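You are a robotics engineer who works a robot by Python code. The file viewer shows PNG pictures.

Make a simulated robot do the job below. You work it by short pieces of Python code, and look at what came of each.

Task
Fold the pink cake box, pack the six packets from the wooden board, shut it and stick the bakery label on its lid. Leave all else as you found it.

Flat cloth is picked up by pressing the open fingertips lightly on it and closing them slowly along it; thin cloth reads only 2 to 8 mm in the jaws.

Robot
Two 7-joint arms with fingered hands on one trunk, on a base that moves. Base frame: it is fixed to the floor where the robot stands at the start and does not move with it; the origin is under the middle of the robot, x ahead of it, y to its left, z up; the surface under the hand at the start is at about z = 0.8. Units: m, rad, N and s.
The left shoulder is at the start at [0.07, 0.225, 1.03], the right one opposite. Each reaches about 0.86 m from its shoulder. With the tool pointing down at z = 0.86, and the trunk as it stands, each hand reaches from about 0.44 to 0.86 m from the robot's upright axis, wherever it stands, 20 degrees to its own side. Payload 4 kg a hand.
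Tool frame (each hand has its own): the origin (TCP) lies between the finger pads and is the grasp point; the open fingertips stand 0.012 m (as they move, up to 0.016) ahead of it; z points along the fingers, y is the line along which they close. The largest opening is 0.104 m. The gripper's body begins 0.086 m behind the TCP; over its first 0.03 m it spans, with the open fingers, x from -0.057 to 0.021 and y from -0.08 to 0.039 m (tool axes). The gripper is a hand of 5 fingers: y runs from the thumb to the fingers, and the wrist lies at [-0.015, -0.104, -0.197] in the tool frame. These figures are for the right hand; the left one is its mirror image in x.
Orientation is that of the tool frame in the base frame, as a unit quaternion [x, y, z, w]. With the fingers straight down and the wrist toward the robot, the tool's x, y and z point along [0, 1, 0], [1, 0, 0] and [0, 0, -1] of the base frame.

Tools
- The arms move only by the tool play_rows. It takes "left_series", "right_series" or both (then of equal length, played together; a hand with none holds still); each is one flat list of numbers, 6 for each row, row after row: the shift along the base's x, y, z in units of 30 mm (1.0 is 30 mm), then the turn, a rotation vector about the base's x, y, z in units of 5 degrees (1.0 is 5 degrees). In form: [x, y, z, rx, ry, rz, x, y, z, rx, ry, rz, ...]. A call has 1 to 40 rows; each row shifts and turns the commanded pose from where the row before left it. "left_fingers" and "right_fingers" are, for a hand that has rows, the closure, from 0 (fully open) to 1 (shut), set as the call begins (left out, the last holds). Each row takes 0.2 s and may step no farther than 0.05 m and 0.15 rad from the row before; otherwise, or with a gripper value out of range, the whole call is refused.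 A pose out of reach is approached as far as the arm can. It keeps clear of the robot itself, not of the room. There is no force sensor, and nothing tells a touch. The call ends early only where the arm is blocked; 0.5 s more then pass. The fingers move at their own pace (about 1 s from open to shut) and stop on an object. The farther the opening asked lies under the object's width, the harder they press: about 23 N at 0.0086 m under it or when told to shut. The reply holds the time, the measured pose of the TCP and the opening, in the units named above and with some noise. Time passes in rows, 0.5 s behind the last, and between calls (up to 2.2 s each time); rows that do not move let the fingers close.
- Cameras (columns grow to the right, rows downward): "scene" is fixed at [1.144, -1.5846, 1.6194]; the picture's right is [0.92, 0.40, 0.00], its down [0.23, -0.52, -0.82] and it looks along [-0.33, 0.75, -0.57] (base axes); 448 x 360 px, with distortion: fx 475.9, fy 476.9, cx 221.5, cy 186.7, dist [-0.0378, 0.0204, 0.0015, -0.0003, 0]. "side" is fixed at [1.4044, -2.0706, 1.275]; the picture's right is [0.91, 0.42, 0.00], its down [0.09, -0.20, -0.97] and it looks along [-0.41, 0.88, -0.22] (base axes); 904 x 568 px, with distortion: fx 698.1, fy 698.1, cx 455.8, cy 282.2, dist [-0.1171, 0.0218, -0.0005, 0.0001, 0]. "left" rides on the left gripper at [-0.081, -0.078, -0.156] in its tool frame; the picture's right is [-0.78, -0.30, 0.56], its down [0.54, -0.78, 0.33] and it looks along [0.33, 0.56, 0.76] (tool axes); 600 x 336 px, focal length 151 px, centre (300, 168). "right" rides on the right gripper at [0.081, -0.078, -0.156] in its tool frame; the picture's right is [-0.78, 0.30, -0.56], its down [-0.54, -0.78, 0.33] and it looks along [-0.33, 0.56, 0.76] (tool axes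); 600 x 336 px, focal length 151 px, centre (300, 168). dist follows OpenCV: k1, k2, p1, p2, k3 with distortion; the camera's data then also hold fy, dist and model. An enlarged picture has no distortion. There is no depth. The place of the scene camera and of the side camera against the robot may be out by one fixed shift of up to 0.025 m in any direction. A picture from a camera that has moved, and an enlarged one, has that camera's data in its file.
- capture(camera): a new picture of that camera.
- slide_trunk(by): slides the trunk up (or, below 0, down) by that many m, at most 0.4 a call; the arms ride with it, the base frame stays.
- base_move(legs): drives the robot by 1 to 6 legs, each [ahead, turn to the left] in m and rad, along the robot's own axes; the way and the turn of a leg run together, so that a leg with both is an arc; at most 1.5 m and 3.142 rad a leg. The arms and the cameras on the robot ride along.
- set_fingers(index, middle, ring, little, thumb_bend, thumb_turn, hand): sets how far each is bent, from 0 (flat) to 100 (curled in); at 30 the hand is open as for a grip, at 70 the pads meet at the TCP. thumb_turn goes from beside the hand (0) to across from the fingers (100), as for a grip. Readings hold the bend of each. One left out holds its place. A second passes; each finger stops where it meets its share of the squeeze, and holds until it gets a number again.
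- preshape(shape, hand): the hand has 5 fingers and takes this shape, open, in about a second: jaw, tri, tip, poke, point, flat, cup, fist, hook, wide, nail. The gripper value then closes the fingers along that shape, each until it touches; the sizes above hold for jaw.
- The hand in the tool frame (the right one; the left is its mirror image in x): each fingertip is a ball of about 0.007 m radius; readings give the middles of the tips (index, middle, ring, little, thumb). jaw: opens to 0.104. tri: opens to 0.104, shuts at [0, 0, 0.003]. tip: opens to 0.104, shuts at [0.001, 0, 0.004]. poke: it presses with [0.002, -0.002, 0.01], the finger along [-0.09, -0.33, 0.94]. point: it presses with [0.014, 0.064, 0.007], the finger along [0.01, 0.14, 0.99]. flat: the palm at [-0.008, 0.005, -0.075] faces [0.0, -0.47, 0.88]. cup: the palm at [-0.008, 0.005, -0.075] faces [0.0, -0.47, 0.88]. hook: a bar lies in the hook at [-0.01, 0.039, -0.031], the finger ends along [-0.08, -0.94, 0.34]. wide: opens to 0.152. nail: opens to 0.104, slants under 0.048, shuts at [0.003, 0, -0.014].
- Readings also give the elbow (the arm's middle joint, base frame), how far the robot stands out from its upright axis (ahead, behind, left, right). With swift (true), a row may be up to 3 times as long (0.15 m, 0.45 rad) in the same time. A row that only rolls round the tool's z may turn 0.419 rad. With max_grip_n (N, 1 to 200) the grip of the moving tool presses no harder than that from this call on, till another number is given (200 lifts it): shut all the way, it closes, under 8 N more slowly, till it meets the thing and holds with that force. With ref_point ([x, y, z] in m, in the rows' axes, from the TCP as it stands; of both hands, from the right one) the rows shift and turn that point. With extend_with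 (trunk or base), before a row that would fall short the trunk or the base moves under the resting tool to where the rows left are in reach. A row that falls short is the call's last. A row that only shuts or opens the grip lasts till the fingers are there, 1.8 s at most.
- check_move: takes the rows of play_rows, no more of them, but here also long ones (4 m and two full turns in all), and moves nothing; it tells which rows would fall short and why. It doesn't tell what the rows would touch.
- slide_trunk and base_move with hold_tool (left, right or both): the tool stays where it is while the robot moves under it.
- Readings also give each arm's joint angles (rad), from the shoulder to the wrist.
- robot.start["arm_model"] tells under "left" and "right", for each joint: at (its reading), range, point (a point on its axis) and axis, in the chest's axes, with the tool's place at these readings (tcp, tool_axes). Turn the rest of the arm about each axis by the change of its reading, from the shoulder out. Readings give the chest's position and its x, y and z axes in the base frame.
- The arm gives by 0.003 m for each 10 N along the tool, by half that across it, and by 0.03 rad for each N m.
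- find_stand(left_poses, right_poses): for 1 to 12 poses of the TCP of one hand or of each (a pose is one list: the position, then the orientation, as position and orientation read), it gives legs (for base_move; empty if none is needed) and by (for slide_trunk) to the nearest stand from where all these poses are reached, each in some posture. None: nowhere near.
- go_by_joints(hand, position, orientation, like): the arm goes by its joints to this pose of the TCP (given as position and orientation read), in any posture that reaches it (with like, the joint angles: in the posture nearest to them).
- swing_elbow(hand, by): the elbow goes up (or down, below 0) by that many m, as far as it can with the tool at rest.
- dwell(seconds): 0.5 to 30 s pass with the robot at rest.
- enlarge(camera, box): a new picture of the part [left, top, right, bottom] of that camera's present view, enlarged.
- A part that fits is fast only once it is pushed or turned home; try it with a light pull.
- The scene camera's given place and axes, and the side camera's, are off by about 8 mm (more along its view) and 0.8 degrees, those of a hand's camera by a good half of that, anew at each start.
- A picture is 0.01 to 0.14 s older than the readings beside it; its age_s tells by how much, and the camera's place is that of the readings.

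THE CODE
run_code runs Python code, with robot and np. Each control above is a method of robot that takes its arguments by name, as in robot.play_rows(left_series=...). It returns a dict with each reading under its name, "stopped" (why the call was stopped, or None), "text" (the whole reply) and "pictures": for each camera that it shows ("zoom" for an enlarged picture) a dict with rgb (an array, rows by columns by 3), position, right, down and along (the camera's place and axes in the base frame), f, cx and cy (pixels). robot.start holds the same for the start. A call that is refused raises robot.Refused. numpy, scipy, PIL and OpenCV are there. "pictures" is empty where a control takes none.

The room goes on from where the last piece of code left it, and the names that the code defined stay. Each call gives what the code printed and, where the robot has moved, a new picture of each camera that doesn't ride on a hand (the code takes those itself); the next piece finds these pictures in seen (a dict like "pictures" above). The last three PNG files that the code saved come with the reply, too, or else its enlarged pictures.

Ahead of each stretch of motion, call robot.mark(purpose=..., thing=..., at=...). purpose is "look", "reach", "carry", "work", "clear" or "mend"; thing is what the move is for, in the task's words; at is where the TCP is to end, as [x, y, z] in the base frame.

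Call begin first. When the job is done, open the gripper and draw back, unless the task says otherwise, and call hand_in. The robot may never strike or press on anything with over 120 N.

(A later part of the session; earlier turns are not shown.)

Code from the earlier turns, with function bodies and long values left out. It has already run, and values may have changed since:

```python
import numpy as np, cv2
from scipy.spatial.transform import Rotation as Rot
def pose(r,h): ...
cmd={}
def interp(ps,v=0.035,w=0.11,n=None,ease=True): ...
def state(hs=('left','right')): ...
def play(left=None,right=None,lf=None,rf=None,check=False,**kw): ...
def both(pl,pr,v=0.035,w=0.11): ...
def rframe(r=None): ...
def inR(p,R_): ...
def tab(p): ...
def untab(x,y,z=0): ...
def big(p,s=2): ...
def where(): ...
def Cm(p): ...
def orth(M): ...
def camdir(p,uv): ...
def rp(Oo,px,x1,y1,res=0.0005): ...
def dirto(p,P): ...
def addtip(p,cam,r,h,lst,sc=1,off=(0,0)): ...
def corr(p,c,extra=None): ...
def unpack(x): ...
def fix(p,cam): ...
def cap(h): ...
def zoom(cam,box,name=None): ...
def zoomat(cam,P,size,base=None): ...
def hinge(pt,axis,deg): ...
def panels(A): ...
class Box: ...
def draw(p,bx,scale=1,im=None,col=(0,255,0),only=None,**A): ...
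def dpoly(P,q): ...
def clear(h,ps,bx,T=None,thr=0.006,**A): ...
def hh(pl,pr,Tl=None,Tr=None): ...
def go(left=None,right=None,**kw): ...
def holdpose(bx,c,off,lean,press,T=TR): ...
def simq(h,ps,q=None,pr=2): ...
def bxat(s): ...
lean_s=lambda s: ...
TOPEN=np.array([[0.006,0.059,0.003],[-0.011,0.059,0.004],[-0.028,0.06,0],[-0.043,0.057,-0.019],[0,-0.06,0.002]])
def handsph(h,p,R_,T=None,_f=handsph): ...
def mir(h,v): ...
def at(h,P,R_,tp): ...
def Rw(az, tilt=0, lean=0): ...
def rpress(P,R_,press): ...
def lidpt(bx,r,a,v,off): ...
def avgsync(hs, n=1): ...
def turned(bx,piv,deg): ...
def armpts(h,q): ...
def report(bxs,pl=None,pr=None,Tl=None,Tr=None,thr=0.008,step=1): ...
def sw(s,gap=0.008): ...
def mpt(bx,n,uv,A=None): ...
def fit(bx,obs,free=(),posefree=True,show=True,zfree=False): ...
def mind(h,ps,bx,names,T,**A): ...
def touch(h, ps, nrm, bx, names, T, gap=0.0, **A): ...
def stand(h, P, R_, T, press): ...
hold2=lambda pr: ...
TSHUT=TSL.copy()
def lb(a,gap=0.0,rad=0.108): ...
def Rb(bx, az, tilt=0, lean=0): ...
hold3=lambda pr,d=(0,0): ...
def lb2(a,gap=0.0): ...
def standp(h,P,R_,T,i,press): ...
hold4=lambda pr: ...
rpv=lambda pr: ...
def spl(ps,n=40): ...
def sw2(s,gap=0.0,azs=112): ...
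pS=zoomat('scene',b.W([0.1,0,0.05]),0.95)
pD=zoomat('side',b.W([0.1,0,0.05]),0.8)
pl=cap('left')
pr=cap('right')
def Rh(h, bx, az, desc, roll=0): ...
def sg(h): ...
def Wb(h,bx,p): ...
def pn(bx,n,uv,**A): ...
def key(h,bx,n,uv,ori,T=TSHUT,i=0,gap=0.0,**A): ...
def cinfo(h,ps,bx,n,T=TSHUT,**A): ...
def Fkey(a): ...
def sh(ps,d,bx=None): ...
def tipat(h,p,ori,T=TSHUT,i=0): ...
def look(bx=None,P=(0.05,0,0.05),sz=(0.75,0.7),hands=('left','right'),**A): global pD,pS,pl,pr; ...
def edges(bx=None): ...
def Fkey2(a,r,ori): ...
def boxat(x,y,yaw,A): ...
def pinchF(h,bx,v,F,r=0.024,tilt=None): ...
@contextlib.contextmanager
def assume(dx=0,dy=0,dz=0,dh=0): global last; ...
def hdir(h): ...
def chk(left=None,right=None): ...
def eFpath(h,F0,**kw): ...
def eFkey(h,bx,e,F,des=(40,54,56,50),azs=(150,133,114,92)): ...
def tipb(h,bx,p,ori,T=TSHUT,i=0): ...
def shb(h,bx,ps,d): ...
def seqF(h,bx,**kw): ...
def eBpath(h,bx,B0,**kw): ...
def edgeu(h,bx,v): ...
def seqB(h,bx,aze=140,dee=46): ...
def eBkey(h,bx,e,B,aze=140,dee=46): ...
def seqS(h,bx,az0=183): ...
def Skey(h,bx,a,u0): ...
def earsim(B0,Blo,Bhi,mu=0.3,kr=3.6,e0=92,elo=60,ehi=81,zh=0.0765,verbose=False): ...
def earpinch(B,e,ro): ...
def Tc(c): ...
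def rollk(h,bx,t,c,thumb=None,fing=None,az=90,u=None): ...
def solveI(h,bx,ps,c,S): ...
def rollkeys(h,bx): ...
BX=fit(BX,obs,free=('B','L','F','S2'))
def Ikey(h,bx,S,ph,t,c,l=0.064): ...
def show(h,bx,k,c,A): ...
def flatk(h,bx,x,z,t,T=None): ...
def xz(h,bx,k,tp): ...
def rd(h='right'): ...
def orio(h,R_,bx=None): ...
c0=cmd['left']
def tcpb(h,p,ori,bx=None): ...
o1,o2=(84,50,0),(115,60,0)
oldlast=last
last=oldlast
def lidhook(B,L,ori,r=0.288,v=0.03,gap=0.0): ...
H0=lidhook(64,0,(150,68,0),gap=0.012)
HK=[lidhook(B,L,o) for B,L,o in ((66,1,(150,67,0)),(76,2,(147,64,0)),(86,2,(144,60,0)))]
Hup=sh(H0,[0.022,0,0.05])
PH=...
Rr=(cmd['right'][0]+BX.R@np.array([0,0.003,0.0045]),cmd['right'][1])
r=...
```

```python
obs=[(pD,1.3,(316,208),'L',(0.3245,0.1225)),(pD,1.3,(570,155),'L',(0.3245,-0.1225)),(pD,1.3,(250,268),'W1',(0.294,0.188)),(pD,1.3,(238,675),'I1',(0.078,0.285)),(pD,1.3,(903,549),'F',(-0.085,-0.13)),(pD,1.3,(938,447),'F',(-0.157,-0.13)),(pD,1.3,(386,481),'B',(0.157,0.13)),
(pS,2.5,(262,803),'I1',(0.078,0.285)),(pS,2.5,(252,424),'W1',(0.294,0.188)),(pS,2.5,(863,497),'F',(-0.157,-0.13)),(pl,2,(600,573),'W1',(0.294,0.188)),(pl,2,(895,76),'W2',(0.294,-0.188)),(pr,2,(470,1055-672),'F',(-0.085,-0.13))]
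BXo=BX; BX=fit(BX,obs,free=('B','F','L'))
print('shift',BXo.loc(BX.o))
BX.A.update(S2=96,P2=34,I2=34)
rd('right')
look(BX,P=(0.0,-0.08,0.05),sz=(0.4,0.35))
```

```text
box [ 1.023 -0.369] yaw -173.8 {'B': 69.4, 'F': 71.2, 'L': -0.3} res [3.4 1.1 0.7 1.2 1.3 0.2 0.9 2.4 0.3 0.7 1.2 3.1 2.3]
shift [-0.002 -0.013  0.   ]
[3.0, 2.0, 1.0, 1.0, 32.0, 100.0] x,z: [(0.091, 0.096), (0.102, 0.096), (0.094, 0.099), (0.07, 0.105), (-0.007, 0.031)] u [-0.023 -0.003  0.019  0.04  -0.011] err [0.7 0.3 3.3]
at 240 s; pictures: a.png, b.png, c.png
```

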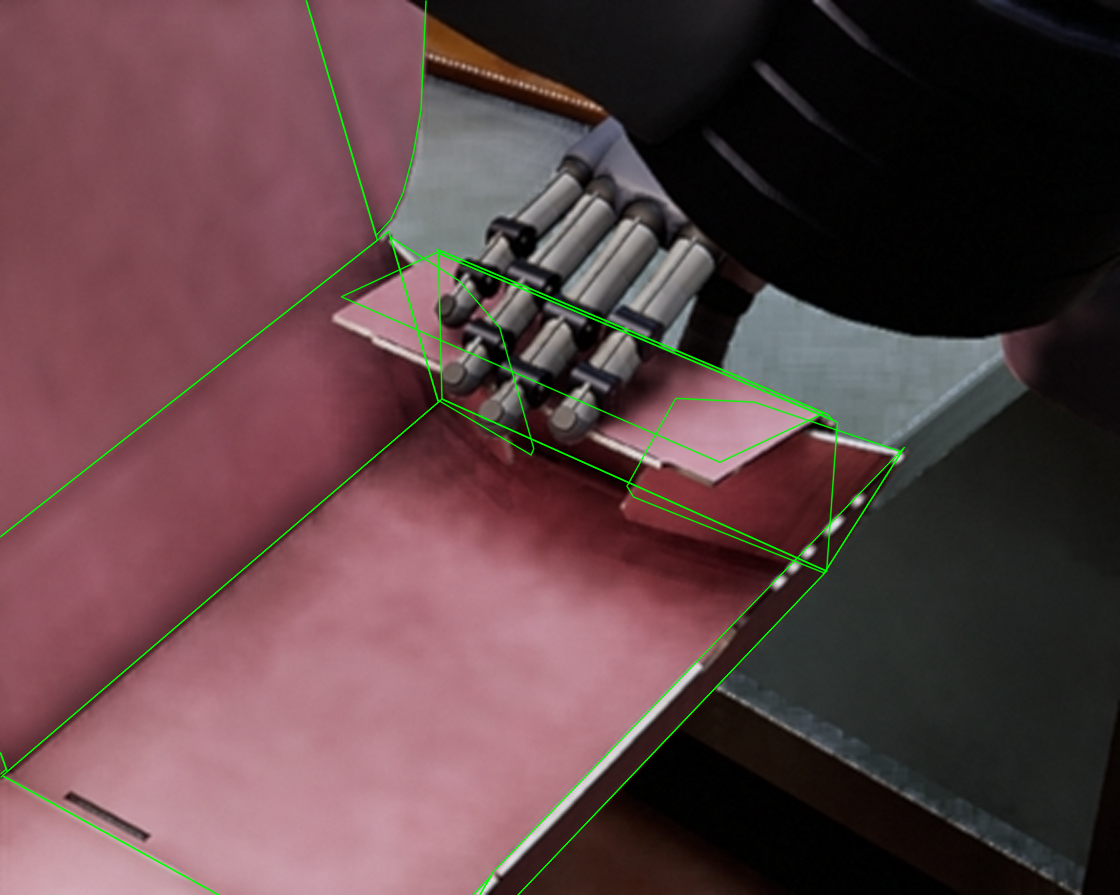

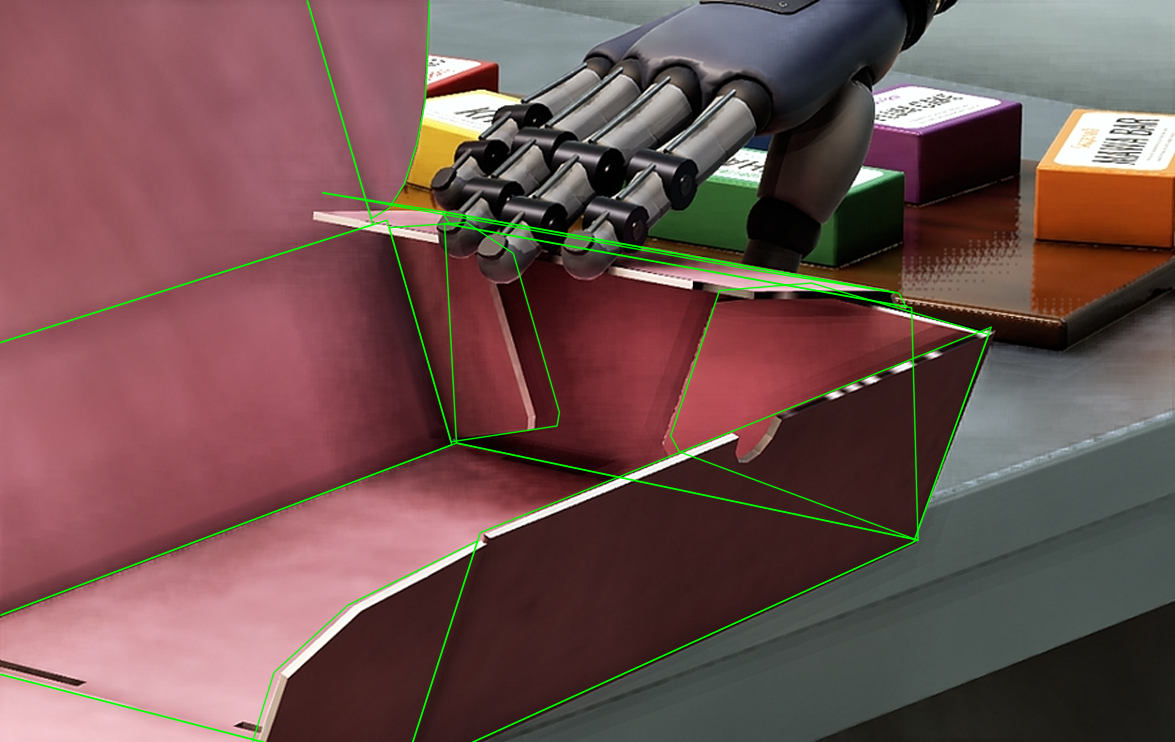

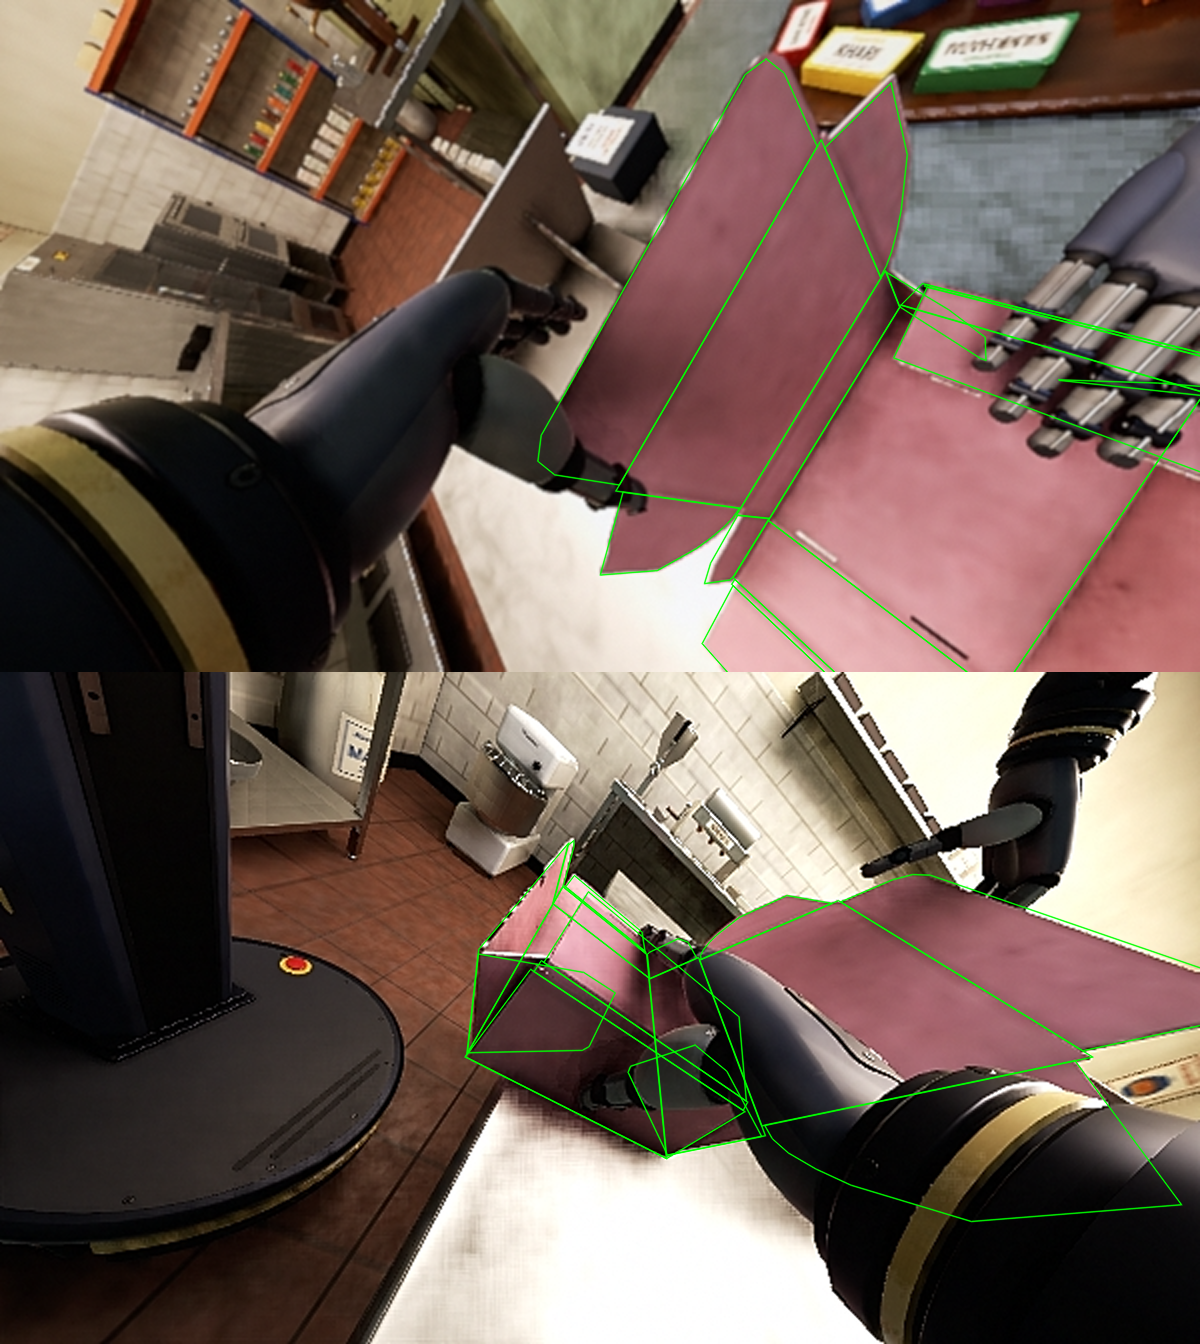

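```python
obs=[(pS,2.5,(333,319),'I2',(0.078,-0.285)),(pS,2.5,(713,484),'I2',(-0.078,-0.285)),(pD,1.3,(314,216),'I2',(0.078,-0.285)),(pD,1.3,(757,296),'I2',(-0.078,-0.285)),(pl,2,(893,362),'I2',(0.078,-0.285)),(pl,2,(922,289),'P2',(0.083,-0.2095)),(pD,1.3,(895,295),'P2',(-0.083,-0.213)),
(pS,2.5,(622,508),'eF2',(-0.090,-0.209)),(pD,1.3,(665,440),'eF2',(-0.090,-0.209)),(pD,1.3,(531,415),'eB2',(0.090,-0.209)),(pS,2.5,(512,452),'eB2',(0.090,-0.209))]
BX=fit(BX,obs,free=('S2','I2','eF2','eB2'),posefree=False)
print(BX.A)
q=BX.loc(BX.polys()['I2']); print('I2 x,z',[(round(0.1325+p[1],4),round(p[2],4)) for p in q])
for n in ('eF2','eB2'): print(n,[(round(p[0],3),round(0.1325+p[1],3),round(p[2],3)) for p in BX.loc(BX.polys()[n])])
pm=pose(last,'right'); print(clear('right',pm,BX,None,0.012)); print(cinfo('right',pm,BX,'I2',None))
S_,r_,lab=handsph('right',*pm,None); 
for l in ('f0','f1','f2','th','palm'):
    m=np.array([x==l or x==l+'tip' for x in lab]); print(l,[(round(0.1325+p[1],3),round(p[2],3),round(float(a),4)) for p,a in zip(BX.loc(S_[m]),r_[m])][:14])
edges()
```

```text
box [ 1.023 -0.369] yaw -173.8 {'S2': 97.6, 'I2': 37.7, 'eF2': 120.4, 'eB2': 122.5} res [1.  0.4 0.2 1.3 2.8 1.5 0.1 0.9 2.7 1.7 2.1]
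{'F': np.float64(71.1915578824719), 'B': np.float64(69.37206406121054), 'L': np.float64(-0.28128480292125596), 'eF2': np.float64(120.35772221681368), 'eB2': np.float64(122.51988411593948), 'S2': np.float64(97.55130031729027), 'P2': 34, 'I2': np.float64(37.73543053760096)}
I2 x,z [(np.float64(0.014), np.float64(0.0782)), (np.float64(0.014), np.float64(0.0782)), (np.float64(0.0848), np.float64(0.0916)), (np.float64(0.0848), np.float64(0.0916))]
eF2 [(np.float64(-0.085), np.float64(0.002), np.float64(0.001)), (np.float64(-0.024), np.float64(0.04), np.float64(0.022)), (np.float64(-0.022), np.float64(0.042), np.float64(0.027)), (np.float64(-0.038), np.float64(0.042), np.float64(0.075)), (np.float64(-0.063), np.float64(0.03), np.float64(0.079)), (np.float64(-0.108), np.float64(0.002), np.float64(0.068))]
eB2 [(np.float64(0.085), np.float64(0.002), np.float64(0.001)), (np.float64(0.026), np.float64(0.043), np.float64(0.023)), (np.float64(0.024), np.float64(0.045), np.float64(0.028)), (np.float64(0.042), np.float64(0.045), np.float64(0.075)), (np.float64(0.066), np.float64(0.032), np.float64(0.08)), (np.float64(0.11), np.float64(0.002), np.float64(0.067))]
{'S2:thtip': 3, 'I2:f3tip': 8, 'I2:f1tip': 8, 'I2:f2tip': 4, 'I2:f0': 8, 'I2:f0tip': -1}
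f0tip at [-0.023 -0.285] off-normal 61
f0 [(np.float64(0.013), np.float64(0.131), 0.0085), (np.float64(0.023), np.float64(0.128), 0.0085), (np.float64(0.033), np.float64(0.124), 0.0085), (np.float64(0.043), np.float64(0.121), 0.0085), (np.float64(0.053), np.float64(0.116), 0.0085), (np.float64(0.063), np.float64(0.112), 0.0085), (np.float64(0.072), np.float64(0.107), 0.0085), (np.float64(0.081), np.float64(0.102), 0.0085), (np.float64(0.091), np.float64(0.096), 0.007)]
f1 [(np.float64(0.016), np.float64(0.135), 0.0085), (np.float64(0.029), np.float64(0.135), 0.0085), (np.float64(0.041), np.float64(0.134), 0.0085), (np.float64(0.053), np.float64(0.132), 0.0085), (np.float64(0.064), np.float64(0.127), 0.0085), (np.float64(0.075), np.float64(0.122), 0.0085), (np.float64(0.084), np.float64(0.115), 0.0085), (np.float64(0.093), np.float64(0.106), 0.0085), (np.float64(0.102), np.float64(0.096), 0.007)]
f2 [(np.float64(0.009), np.float64(0.131), 0.0085), (np.float64(0.02), np.float64(0.131), 0.0085), (np.float64(0.032), np.float64(0.129), 0.0085), (np.float64(0.043), np.float64(0.126), 0.0085), (np.float64(0.054), np.float64(0.122), 0.0085), (np.float64(0.064), np.float64(0.118), 0.0085), (np.float64(0.075), np.float64(0.113), 0.0085), (np.float64(0.084), np.float64(0.106), 0.0085), (np.float64(0.094), np.float64(0.099), 0.007)]
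th [(np.float64(-0.05), np.float64(0.124), 0.015), (np.float64(-0.045), np.float64(0.114), 0.015), (np.float64(-0.04), np.float64(0.104), 0.015), (np.float64(-0.035), np.float64(0.093), 0.015), (np.float64(-0.031), np.float64(0.083), 0.0119), (np.float64(-0.026), np.float64(0.073), 0.0098), (np.float64(-0.021), np.float64(0.062), 0.0093), (np.float64(-0.016), np.float64(0.052), 0.0089), (np.float64(-0.012), np.float64(0.042), 0.0084), (np.float64(-0.007), np.float64(0.031), 0.007)]
palm [(np.float64(-0.069), np.float64(0.145), 0.022), (np.float64(-0.055), np.float64(0.143), 0.0204), (np.float64(-0.04), np.float64(0.141), 0.0188), (np.float64(-0.026), np.float64(0.139), 0.0172), (np.float64(-0.011), np.float64(0.137), 0.0156), (np.float64(0.003), np.float64(0.135), 0.014), (np.float64(-0.069), np.float64(0.145), 0.022), (np.float64(-0.054), np.float64(0.143), 0.0204), (np.float64(-0.039), np.float64(0.141), 0.0188), (np.float64(-0.024), np.float64(0.139), 0.0172), (np.float64(-0.009), np.float64(0.138), 0.0156), (np.float64(0.006), np.float64(0.136), 0.014), (np.float64(-0.069), np.float64(0.145), 0.022), (np.float64(-0.055), np.float64(0.142), 0.0204)]
table edge u: [(-0.285, np.float64(-0.076)), (-0.2, np.float64(-0.067)), (-0.13, np.float64(-0.059)), (0, np.float64(-0.045)), (0.13, np.float64(-0.031)), (0.2, np.float64(-0.023)), (0.285, np.float64(-0.014))]
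at 240 s; pictures: none, as the robot has not moved
```

```python
def rotabout(ps,P,axis,deg):
    Rr_=Rot.from_rotvec(np.array(axis)/np.linalg.norm(axis)*np.radians(deg)).as_matrix(); return (P+Rr_@(ps[0]-P),Rr_@ps[1])
def tiltk(h,bx,ps,xz_,deg): # positive: thumb goes inward
    return rotabout(ps,Wb(h,bx,(0,0.1325-xz_[0],xz_[1])),bx.R[:,0]*(-sg(h)),deg)
Tr_=np.array(last['right_fingertips'])
k1=tiltk('right',BX,cmd['right'],(0.085,0.090),8)
print([xz('right',BX,k,Tr_[i]) for k in (cmd['right'],k1) for i in (4,0,1)],orio('right',k1[1]),clear('right',k1,BX,None,0.012))
robot.mark(purpose='mend',thing='right side wall of the pink cake box (stand it upright)',at=list(map(float,k1[0])))
if xz('right',BX,k1,Tr_[4])[0]>0:
    go(None,interp([cmd['right'],k1],n=4))
    rd('right')
    BXo=BX; BX=Box(BX.W([0,0.009,0]),BX.yaw,{**BX.A,'S2':90.5,'I2':43})
    look(BX,P=(0.0,-0.08,0.05),sz=(0.4,0.35))
```

```text
[(-0.007, 0.028), (0.091, 0.092), (0.102, 0.092), (0.002, 0.016), (0.091, 0.093), (0.102, 0.094)] [90.  34.2 -0. ] {'base:thtip': 8, 'S2:thtip': -8, 'S2:th': 5, 'I2:f3tip': 2, 'I2:f1tip': 4, 'I2:f2tip': 1, 'I2:f0': 2, 'I2:f2': 8, 'I2:f3': 8, 'I2:f0tip': -3, 'I2:f1': 10, 'table:thtip': 10}
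4 rows: every row is in reach
right fingertips at the last pose, as now bent (base frame): [[0.878, -0.651, 0.897], [0.855, -0.656, 0.899], [0.836, -0.642, 0.899], [0.822, -0.613, 0.901], [0.886, -0.561, 0.819]]
right pos [ 0.885 -0.577  0.835] err mm [-0.2  0.5  2. ] rot [-0.7  0.1 -0.4] w 0.1144 q [ 0.54  0.78 -1.15  1.37 -0.86  1.    1.26] elb [ 1.18  -0.349  1.114]
[0.0, 1.0, 1.0, 1.0, 32.0, 100.0] x,z: [(0.093, 0.106), (0.102, 0.098), (0.092, 0.099), (0.067, 0.101), (-0.0, 0.016)] u [-0.024 -0.002  0.019  0.039 -0.018] err [ 0.3 -0.4  2. ]
at 242 s; pictures: scene, side, a.png, b.png, c.png
```

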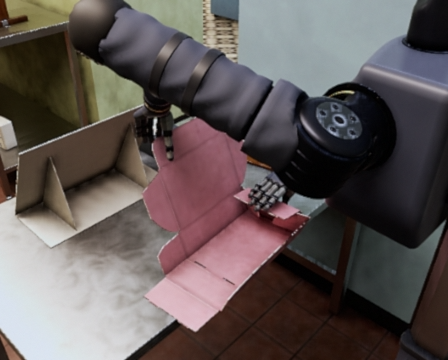

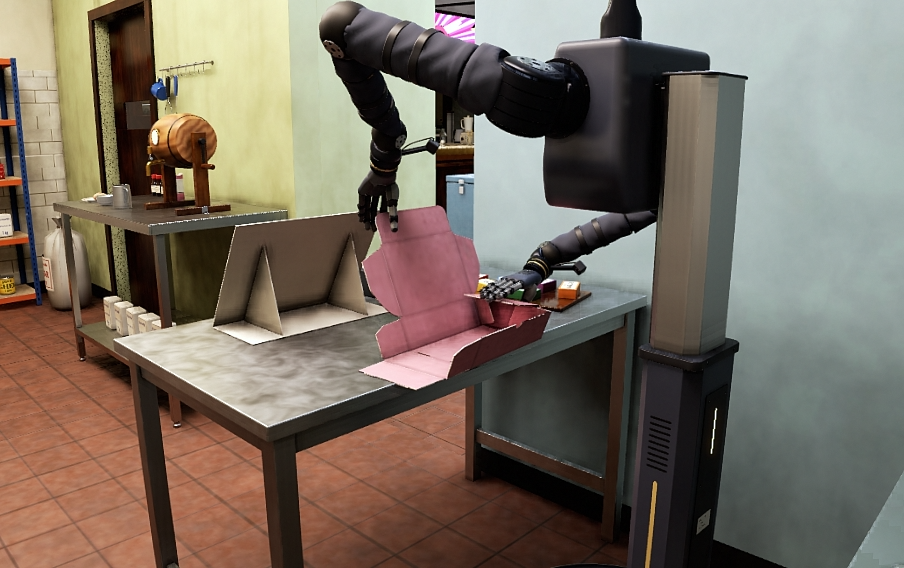

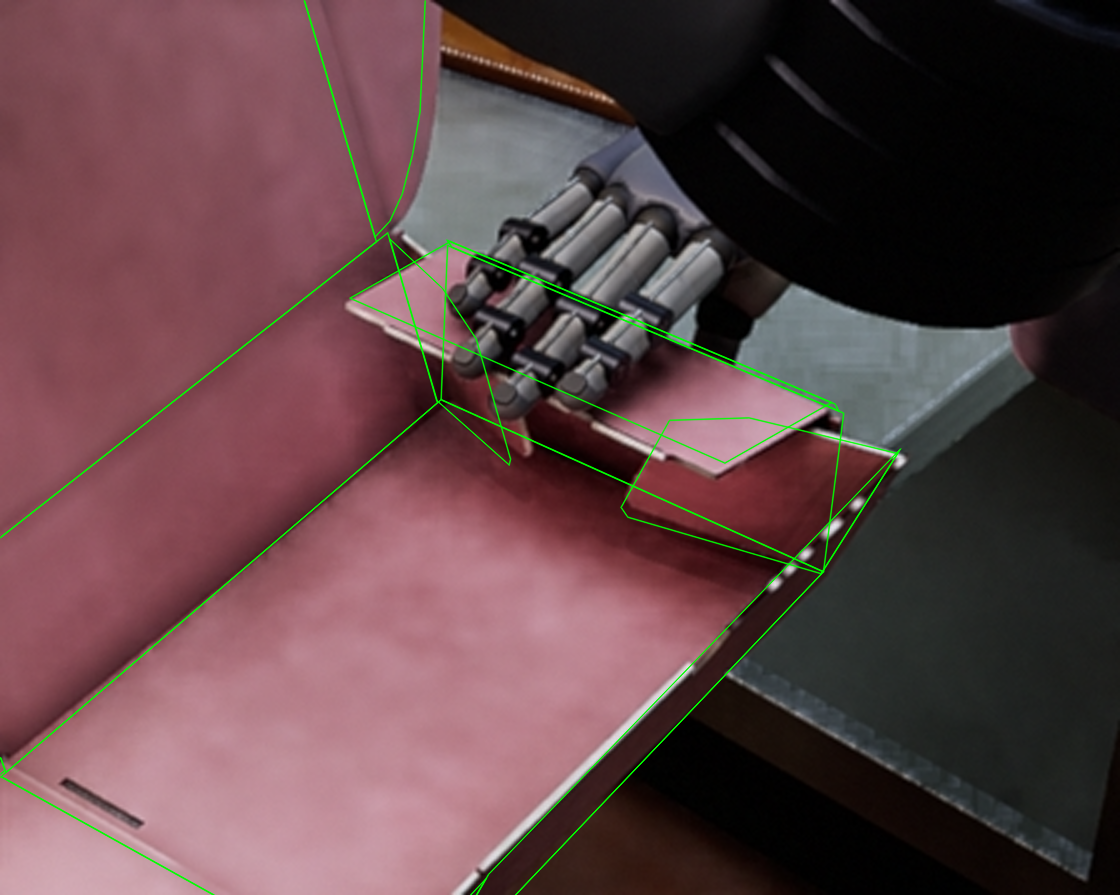

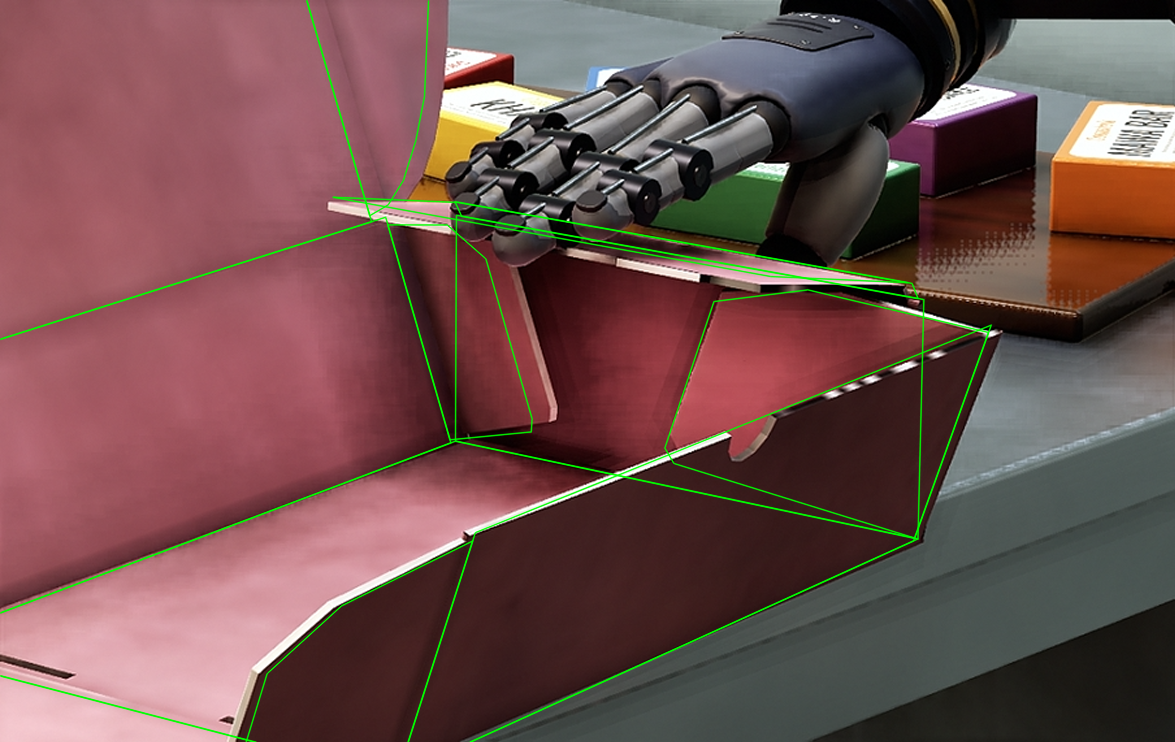

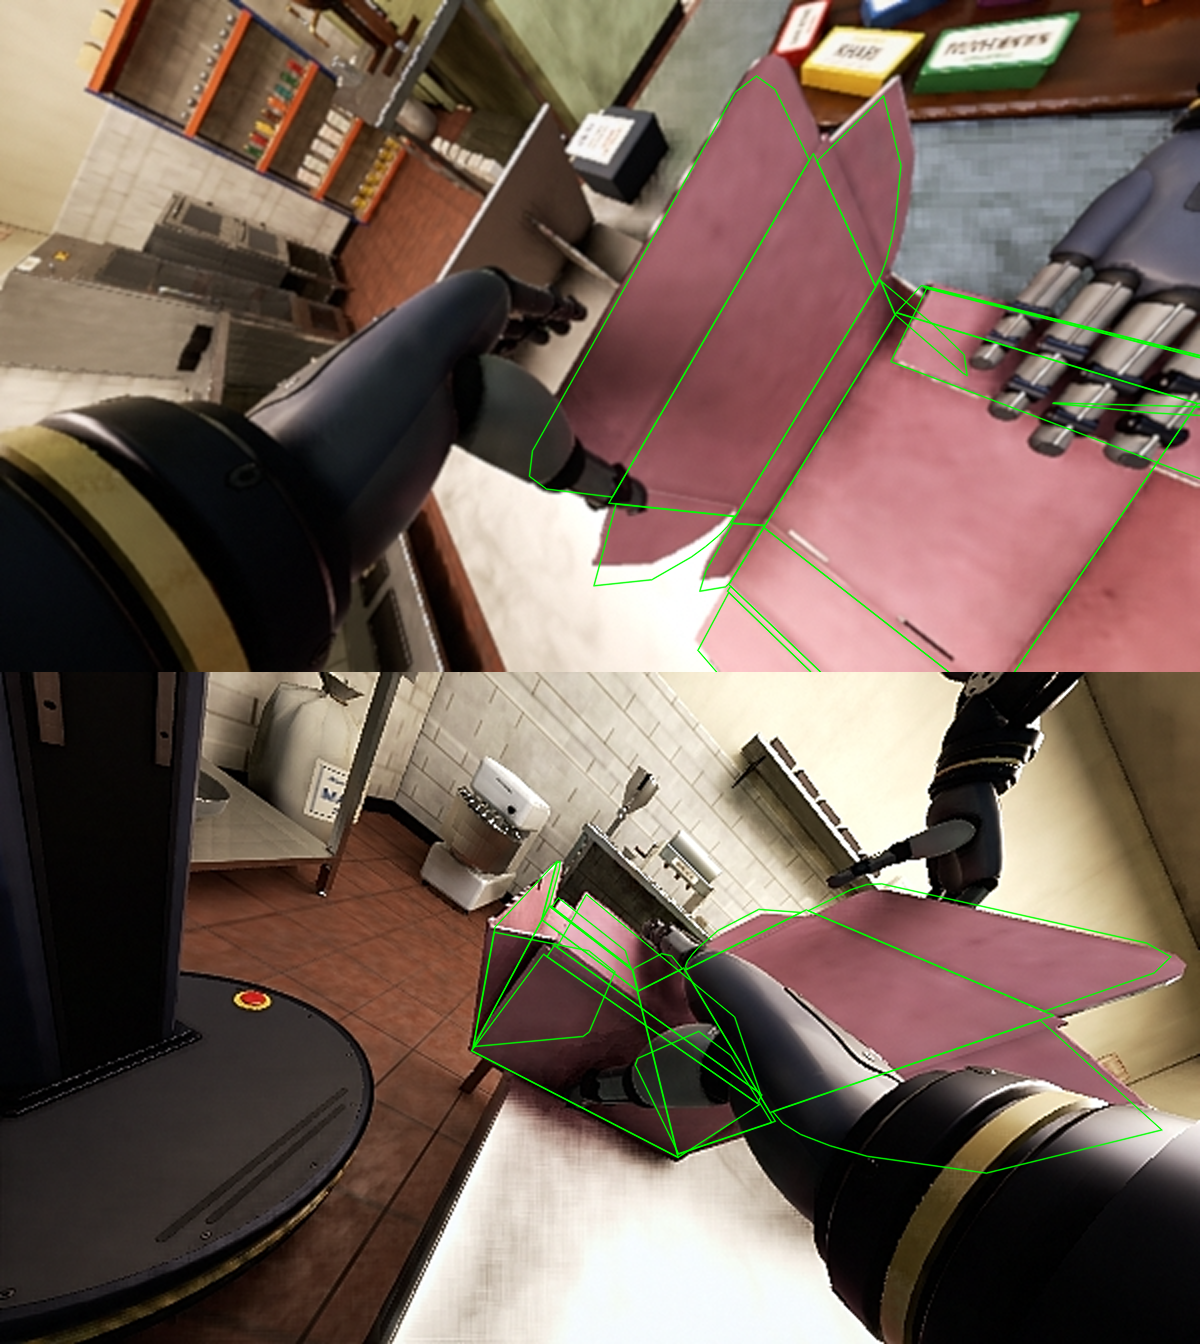

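```python
obs=[(pS,2.5,(346,305),'I2',(0.078,-0.285)),(pS,2.5,(719,476),'I2',(-0.078,-0.285)),(pD,1.3,(329,205),'I2',(0.078,-0.285)),(pD,1.3,(762,288),'I2',(-0.078,-0.285)),(pl,2,(894,363),'I2',(0.078,-0.285)),(pD,1.3,(905,288),'P2',(-0.083,-0.213)),
(pS,2.5,(623,498),'eF2',(-0.090,-0.209)),(pD,1.3,(667,432),'eF2',(-0.090,-0.209)),(pD,1.3,(554,405),'eB2',(0.090,-0.209)),(pS,2.5,(529,445),'eB2',(0.090,-0.209)),
(pD,1.3,(1000,335),'F',(-0.157,-0.13)),(pD,1.3,(920,542),'F',(-0.085,-0.13)),(pD,1.3,(466,535),'F',(-0.1595,0.13)),(pS,2.5,(905,460),'F',(-0.157,-0.13)),(pS,2.5,(402,232),'B',(0.157,-0.13)),(pl,2,(594,562),'W1',(0.294,0.188)),(pl,2,(899,77),'W2',(0.294,-0.188)),(pr,2,(470,1050-672),'F',(-0.085,-0.13))]
BX=fit(BX,obs,free=('S2','I2','eF2','eB2','F','B'))
rd('right'); edges()
q=BX.loc(BX.polys()['I2']); print('I2 x,z',[(round(0.1325+p[1],4),round(p[2],4)) for p in q])
look(BX,P=(0.0,-0.08,0.05),sz=(0.4,0.35))
```

```text
box [ 1.021 -0.374] yaw -175.4 {'S2': 94.9, 'I2': 40.6, 'eF2': 120.2, 'eB2': 118.9, 'F': 69.1, 'B': 69.4} res [0.7 1.8 0.3 1.2 3.9 0.5 2.1 2.6 1.6 0.7 0.4 0.8 0.8 1.2 0.7 2.  2.6 0.8]
[0.0, 1.0, 1.0, 1.0, 32.0, 100.0] x,z: [(0.087, 0.106), (0.097, 0.098), (0.088, 0.099), (0.064, 0.101), (-0.006, 0.016)] u [-0.025 -0.004  0.017  0.038 -0.017] err [ 0.3 -0.4  2. ]
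table edge u: [(-0.285, np.float64(-0.07)), (-0.2, np.float64(-0.063)), (-0.13, np.float64(-0.057)), (0, np.float64(-0.047)), (0.13, np.float64(-0.036)), (0.2, np.float64(-0.031)), (0.285, np.float64(-0.024))]
I2 x,z [(np.float64(0.0104), np.float64(0.0788)), (np.float64(0.0104), np.float64(0.0788)), (np.float64(0.0812), np.float64(0.0919)), (np.float64(0.0812), np.float64(0.0919))]
at 244 s; pictures: a.png, b.png, c.png
```

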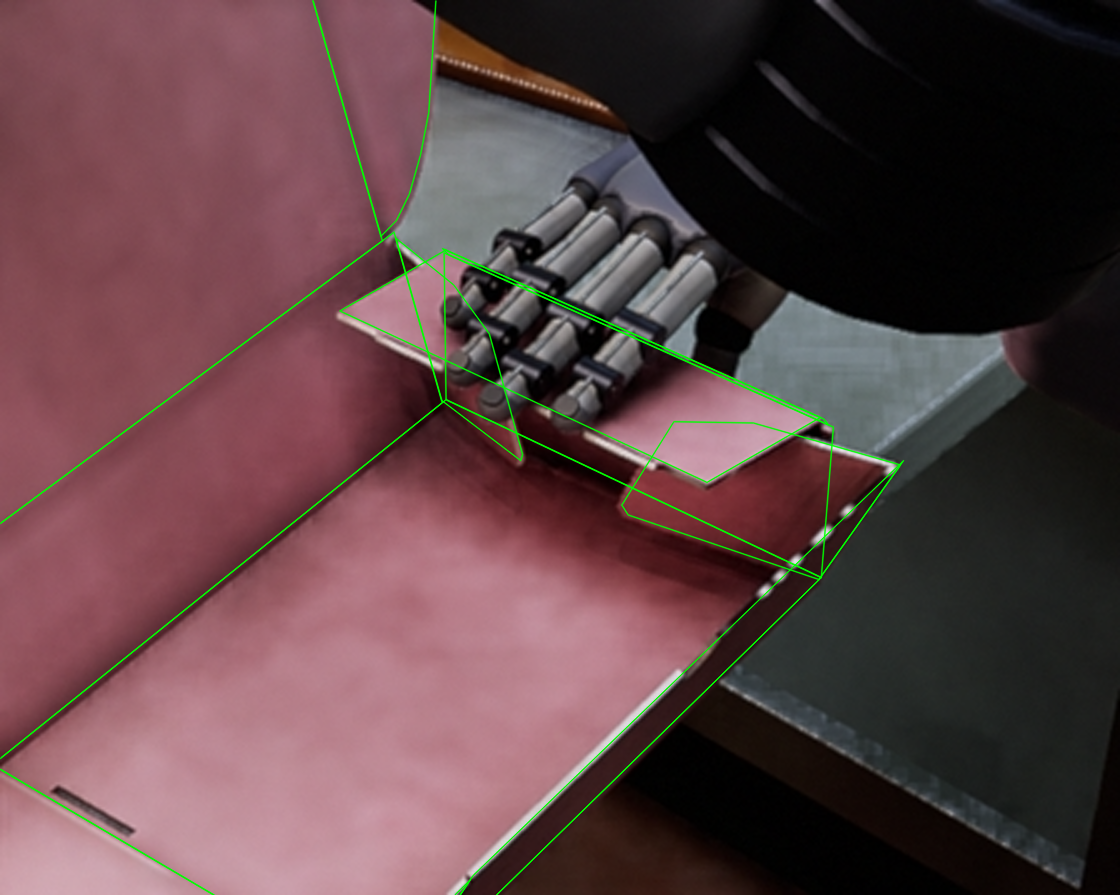

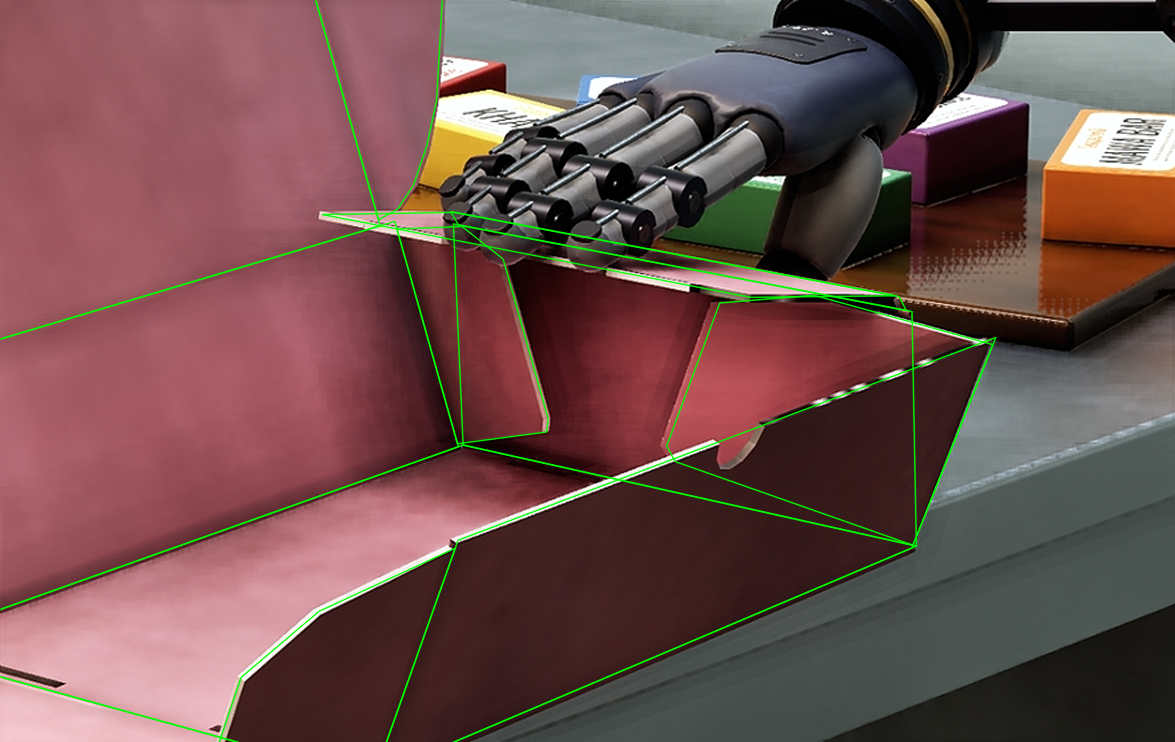

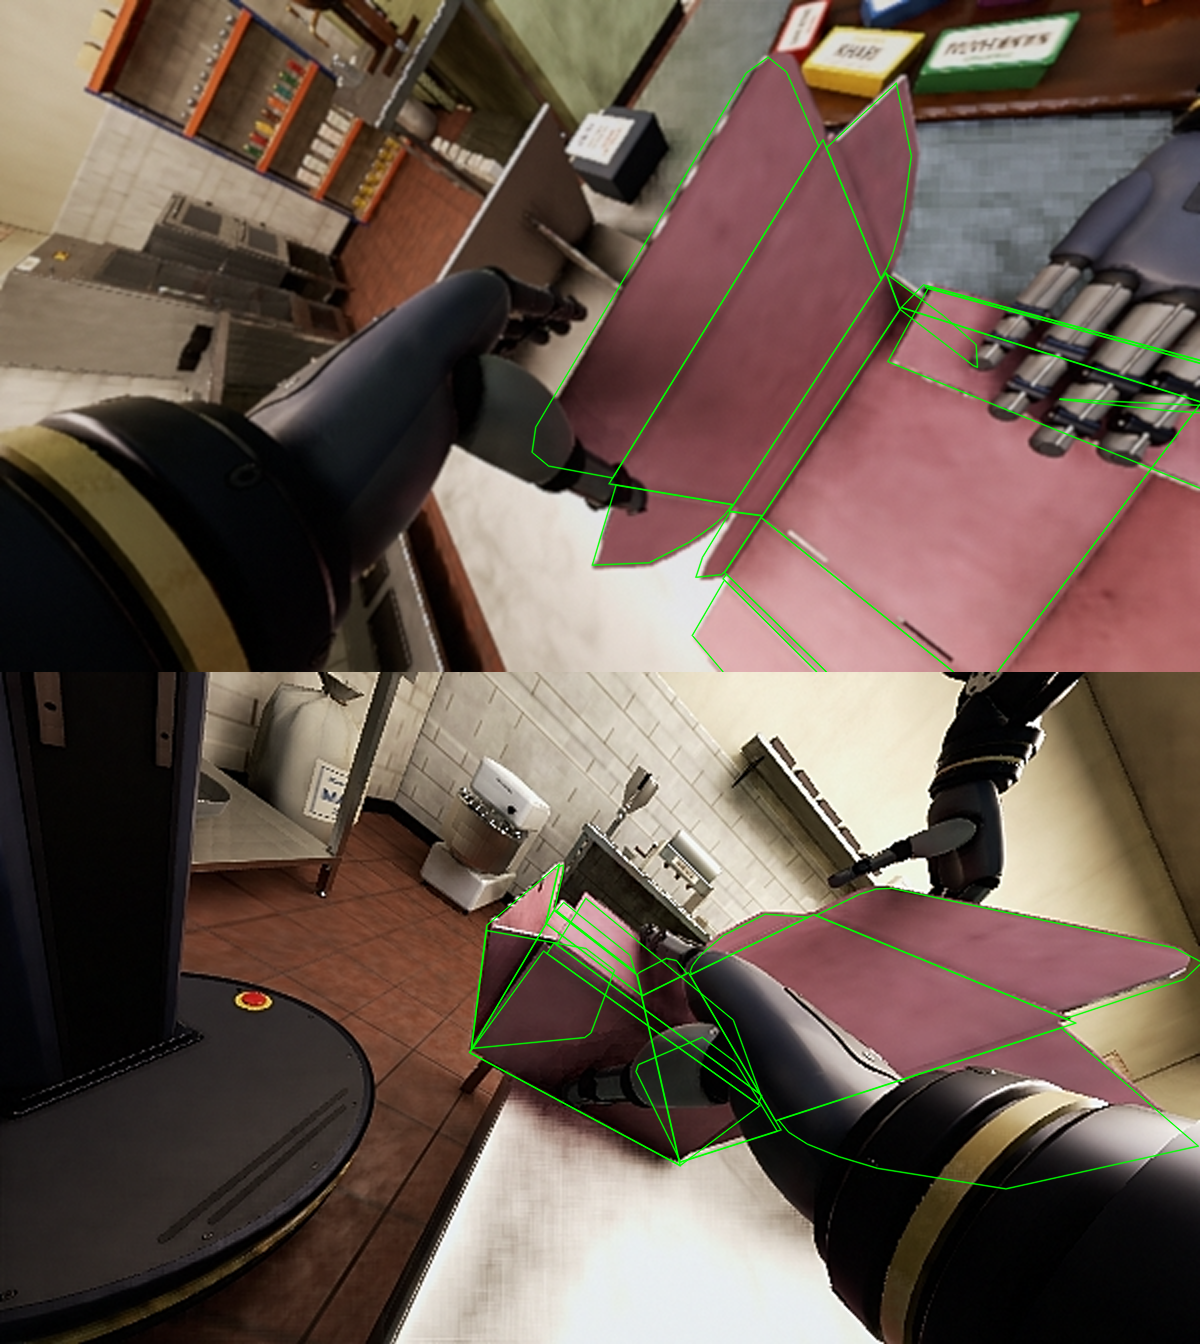

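```python
k2=tiltk('right',BX,cmd['right'],(0.0,0.014),5.5)
print([xz('right',BX,k,Tr_[i]) for k in (cmd['right'],k2) for i in (4,0,1)],orio('right',k2[1]),clear('right',k2,BX,None,0.012,S2=90))
HK=[lidhook(B,L,o,v=0.04) for B,L,o in ((69,0,(150,66,0)),(77,2,(147,64,0)),(86,2,(144,60,0)))]
print([BX.loc(k[0]) for k in HK])
pl_,pr_=interp([cmd['left'],HK[0]],n=4),interp([cmd['right'],k2],n=4)
go(pl_,pr_)
rd('right'); BX.A.update(S2=90.5)
look(BX,P=(0.0,-0.08,0.05),sz=(0.4,0.35))
```

```text
[(-0.003, 0.016), (0.085, 0.093), (0.097, 0.094), (-0.003, 0.016), (0.077, 0.1), (0.089, 0.103)] [88.4 28.7 -0.2] {'base:thtip': 7, 'S2:thtip': -3, 'S2:th': 9, 'I2:f3tip': 2, 'I2:f1tip': 5, 'I2:f2tip': 2, 'I2:f0': 10, 'I2:f2': 8, 'I2:f3': 8, 'I2:f0tip': 6, 'I2:f1': 9, 'table:thtip': 9}
[array([0.162, 0.075, 0.267]), array([0.114, 0.077, 0.284]), array([0.069, 0.08 , 0.288])]
4 rows: every row is in reach
left fingertips at the last pose, as now bent (base frame): [[0.628, -0.674, 1.061], [0.616, -0.686, 1.06], [0.604, -0.698, 1.064], [0.595, -0.71, 1.082], [0.708, -0.761, 1.071]]
right fingertips at the last pose, as now bent (base frame): [[0.88, -0.642, 0.906], [0.857, -0.648, 0.904], [0.838, -0.634, 0.907], [0.824, -0.605, 0.907], [0.89, -0.56, 0.816]]
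left pos [ 0.665 -0.72   1.068] err mm [-0.3  0.6 -1. ] rot [ 0.3 -0.4  0.3] w 0.0979 q [ 1.92  0.56 -2.17  1.88  1.16 -0.76  1.15] elb [ 0.747 -1.073  1.406]
right pos [ 0.884 -0.577  0.836] err mm [-1.4 -0.6  1.3] rot [-0.4 -0.1 -0.6] w 0.1078 q [ 0.5   0.76 -1.11  1.29 -0.77  1.09  1.16] elb [ 1.179 -0.359  1.102]
[0.0, 2.0, 1.0, 1.0, 32.0, 100.0] x,z: [(0.079, 0.106), (0.089, 0.103), (0.081, 0.106), (0.057, 0.106), (-0.005, 0.015)] u [-0.024 -0.003  0.019  0.04  -0.007] err [1.2 0.9 1.3]
at 248 s; pictures: scene, side, a.png, b.png, c.png
```

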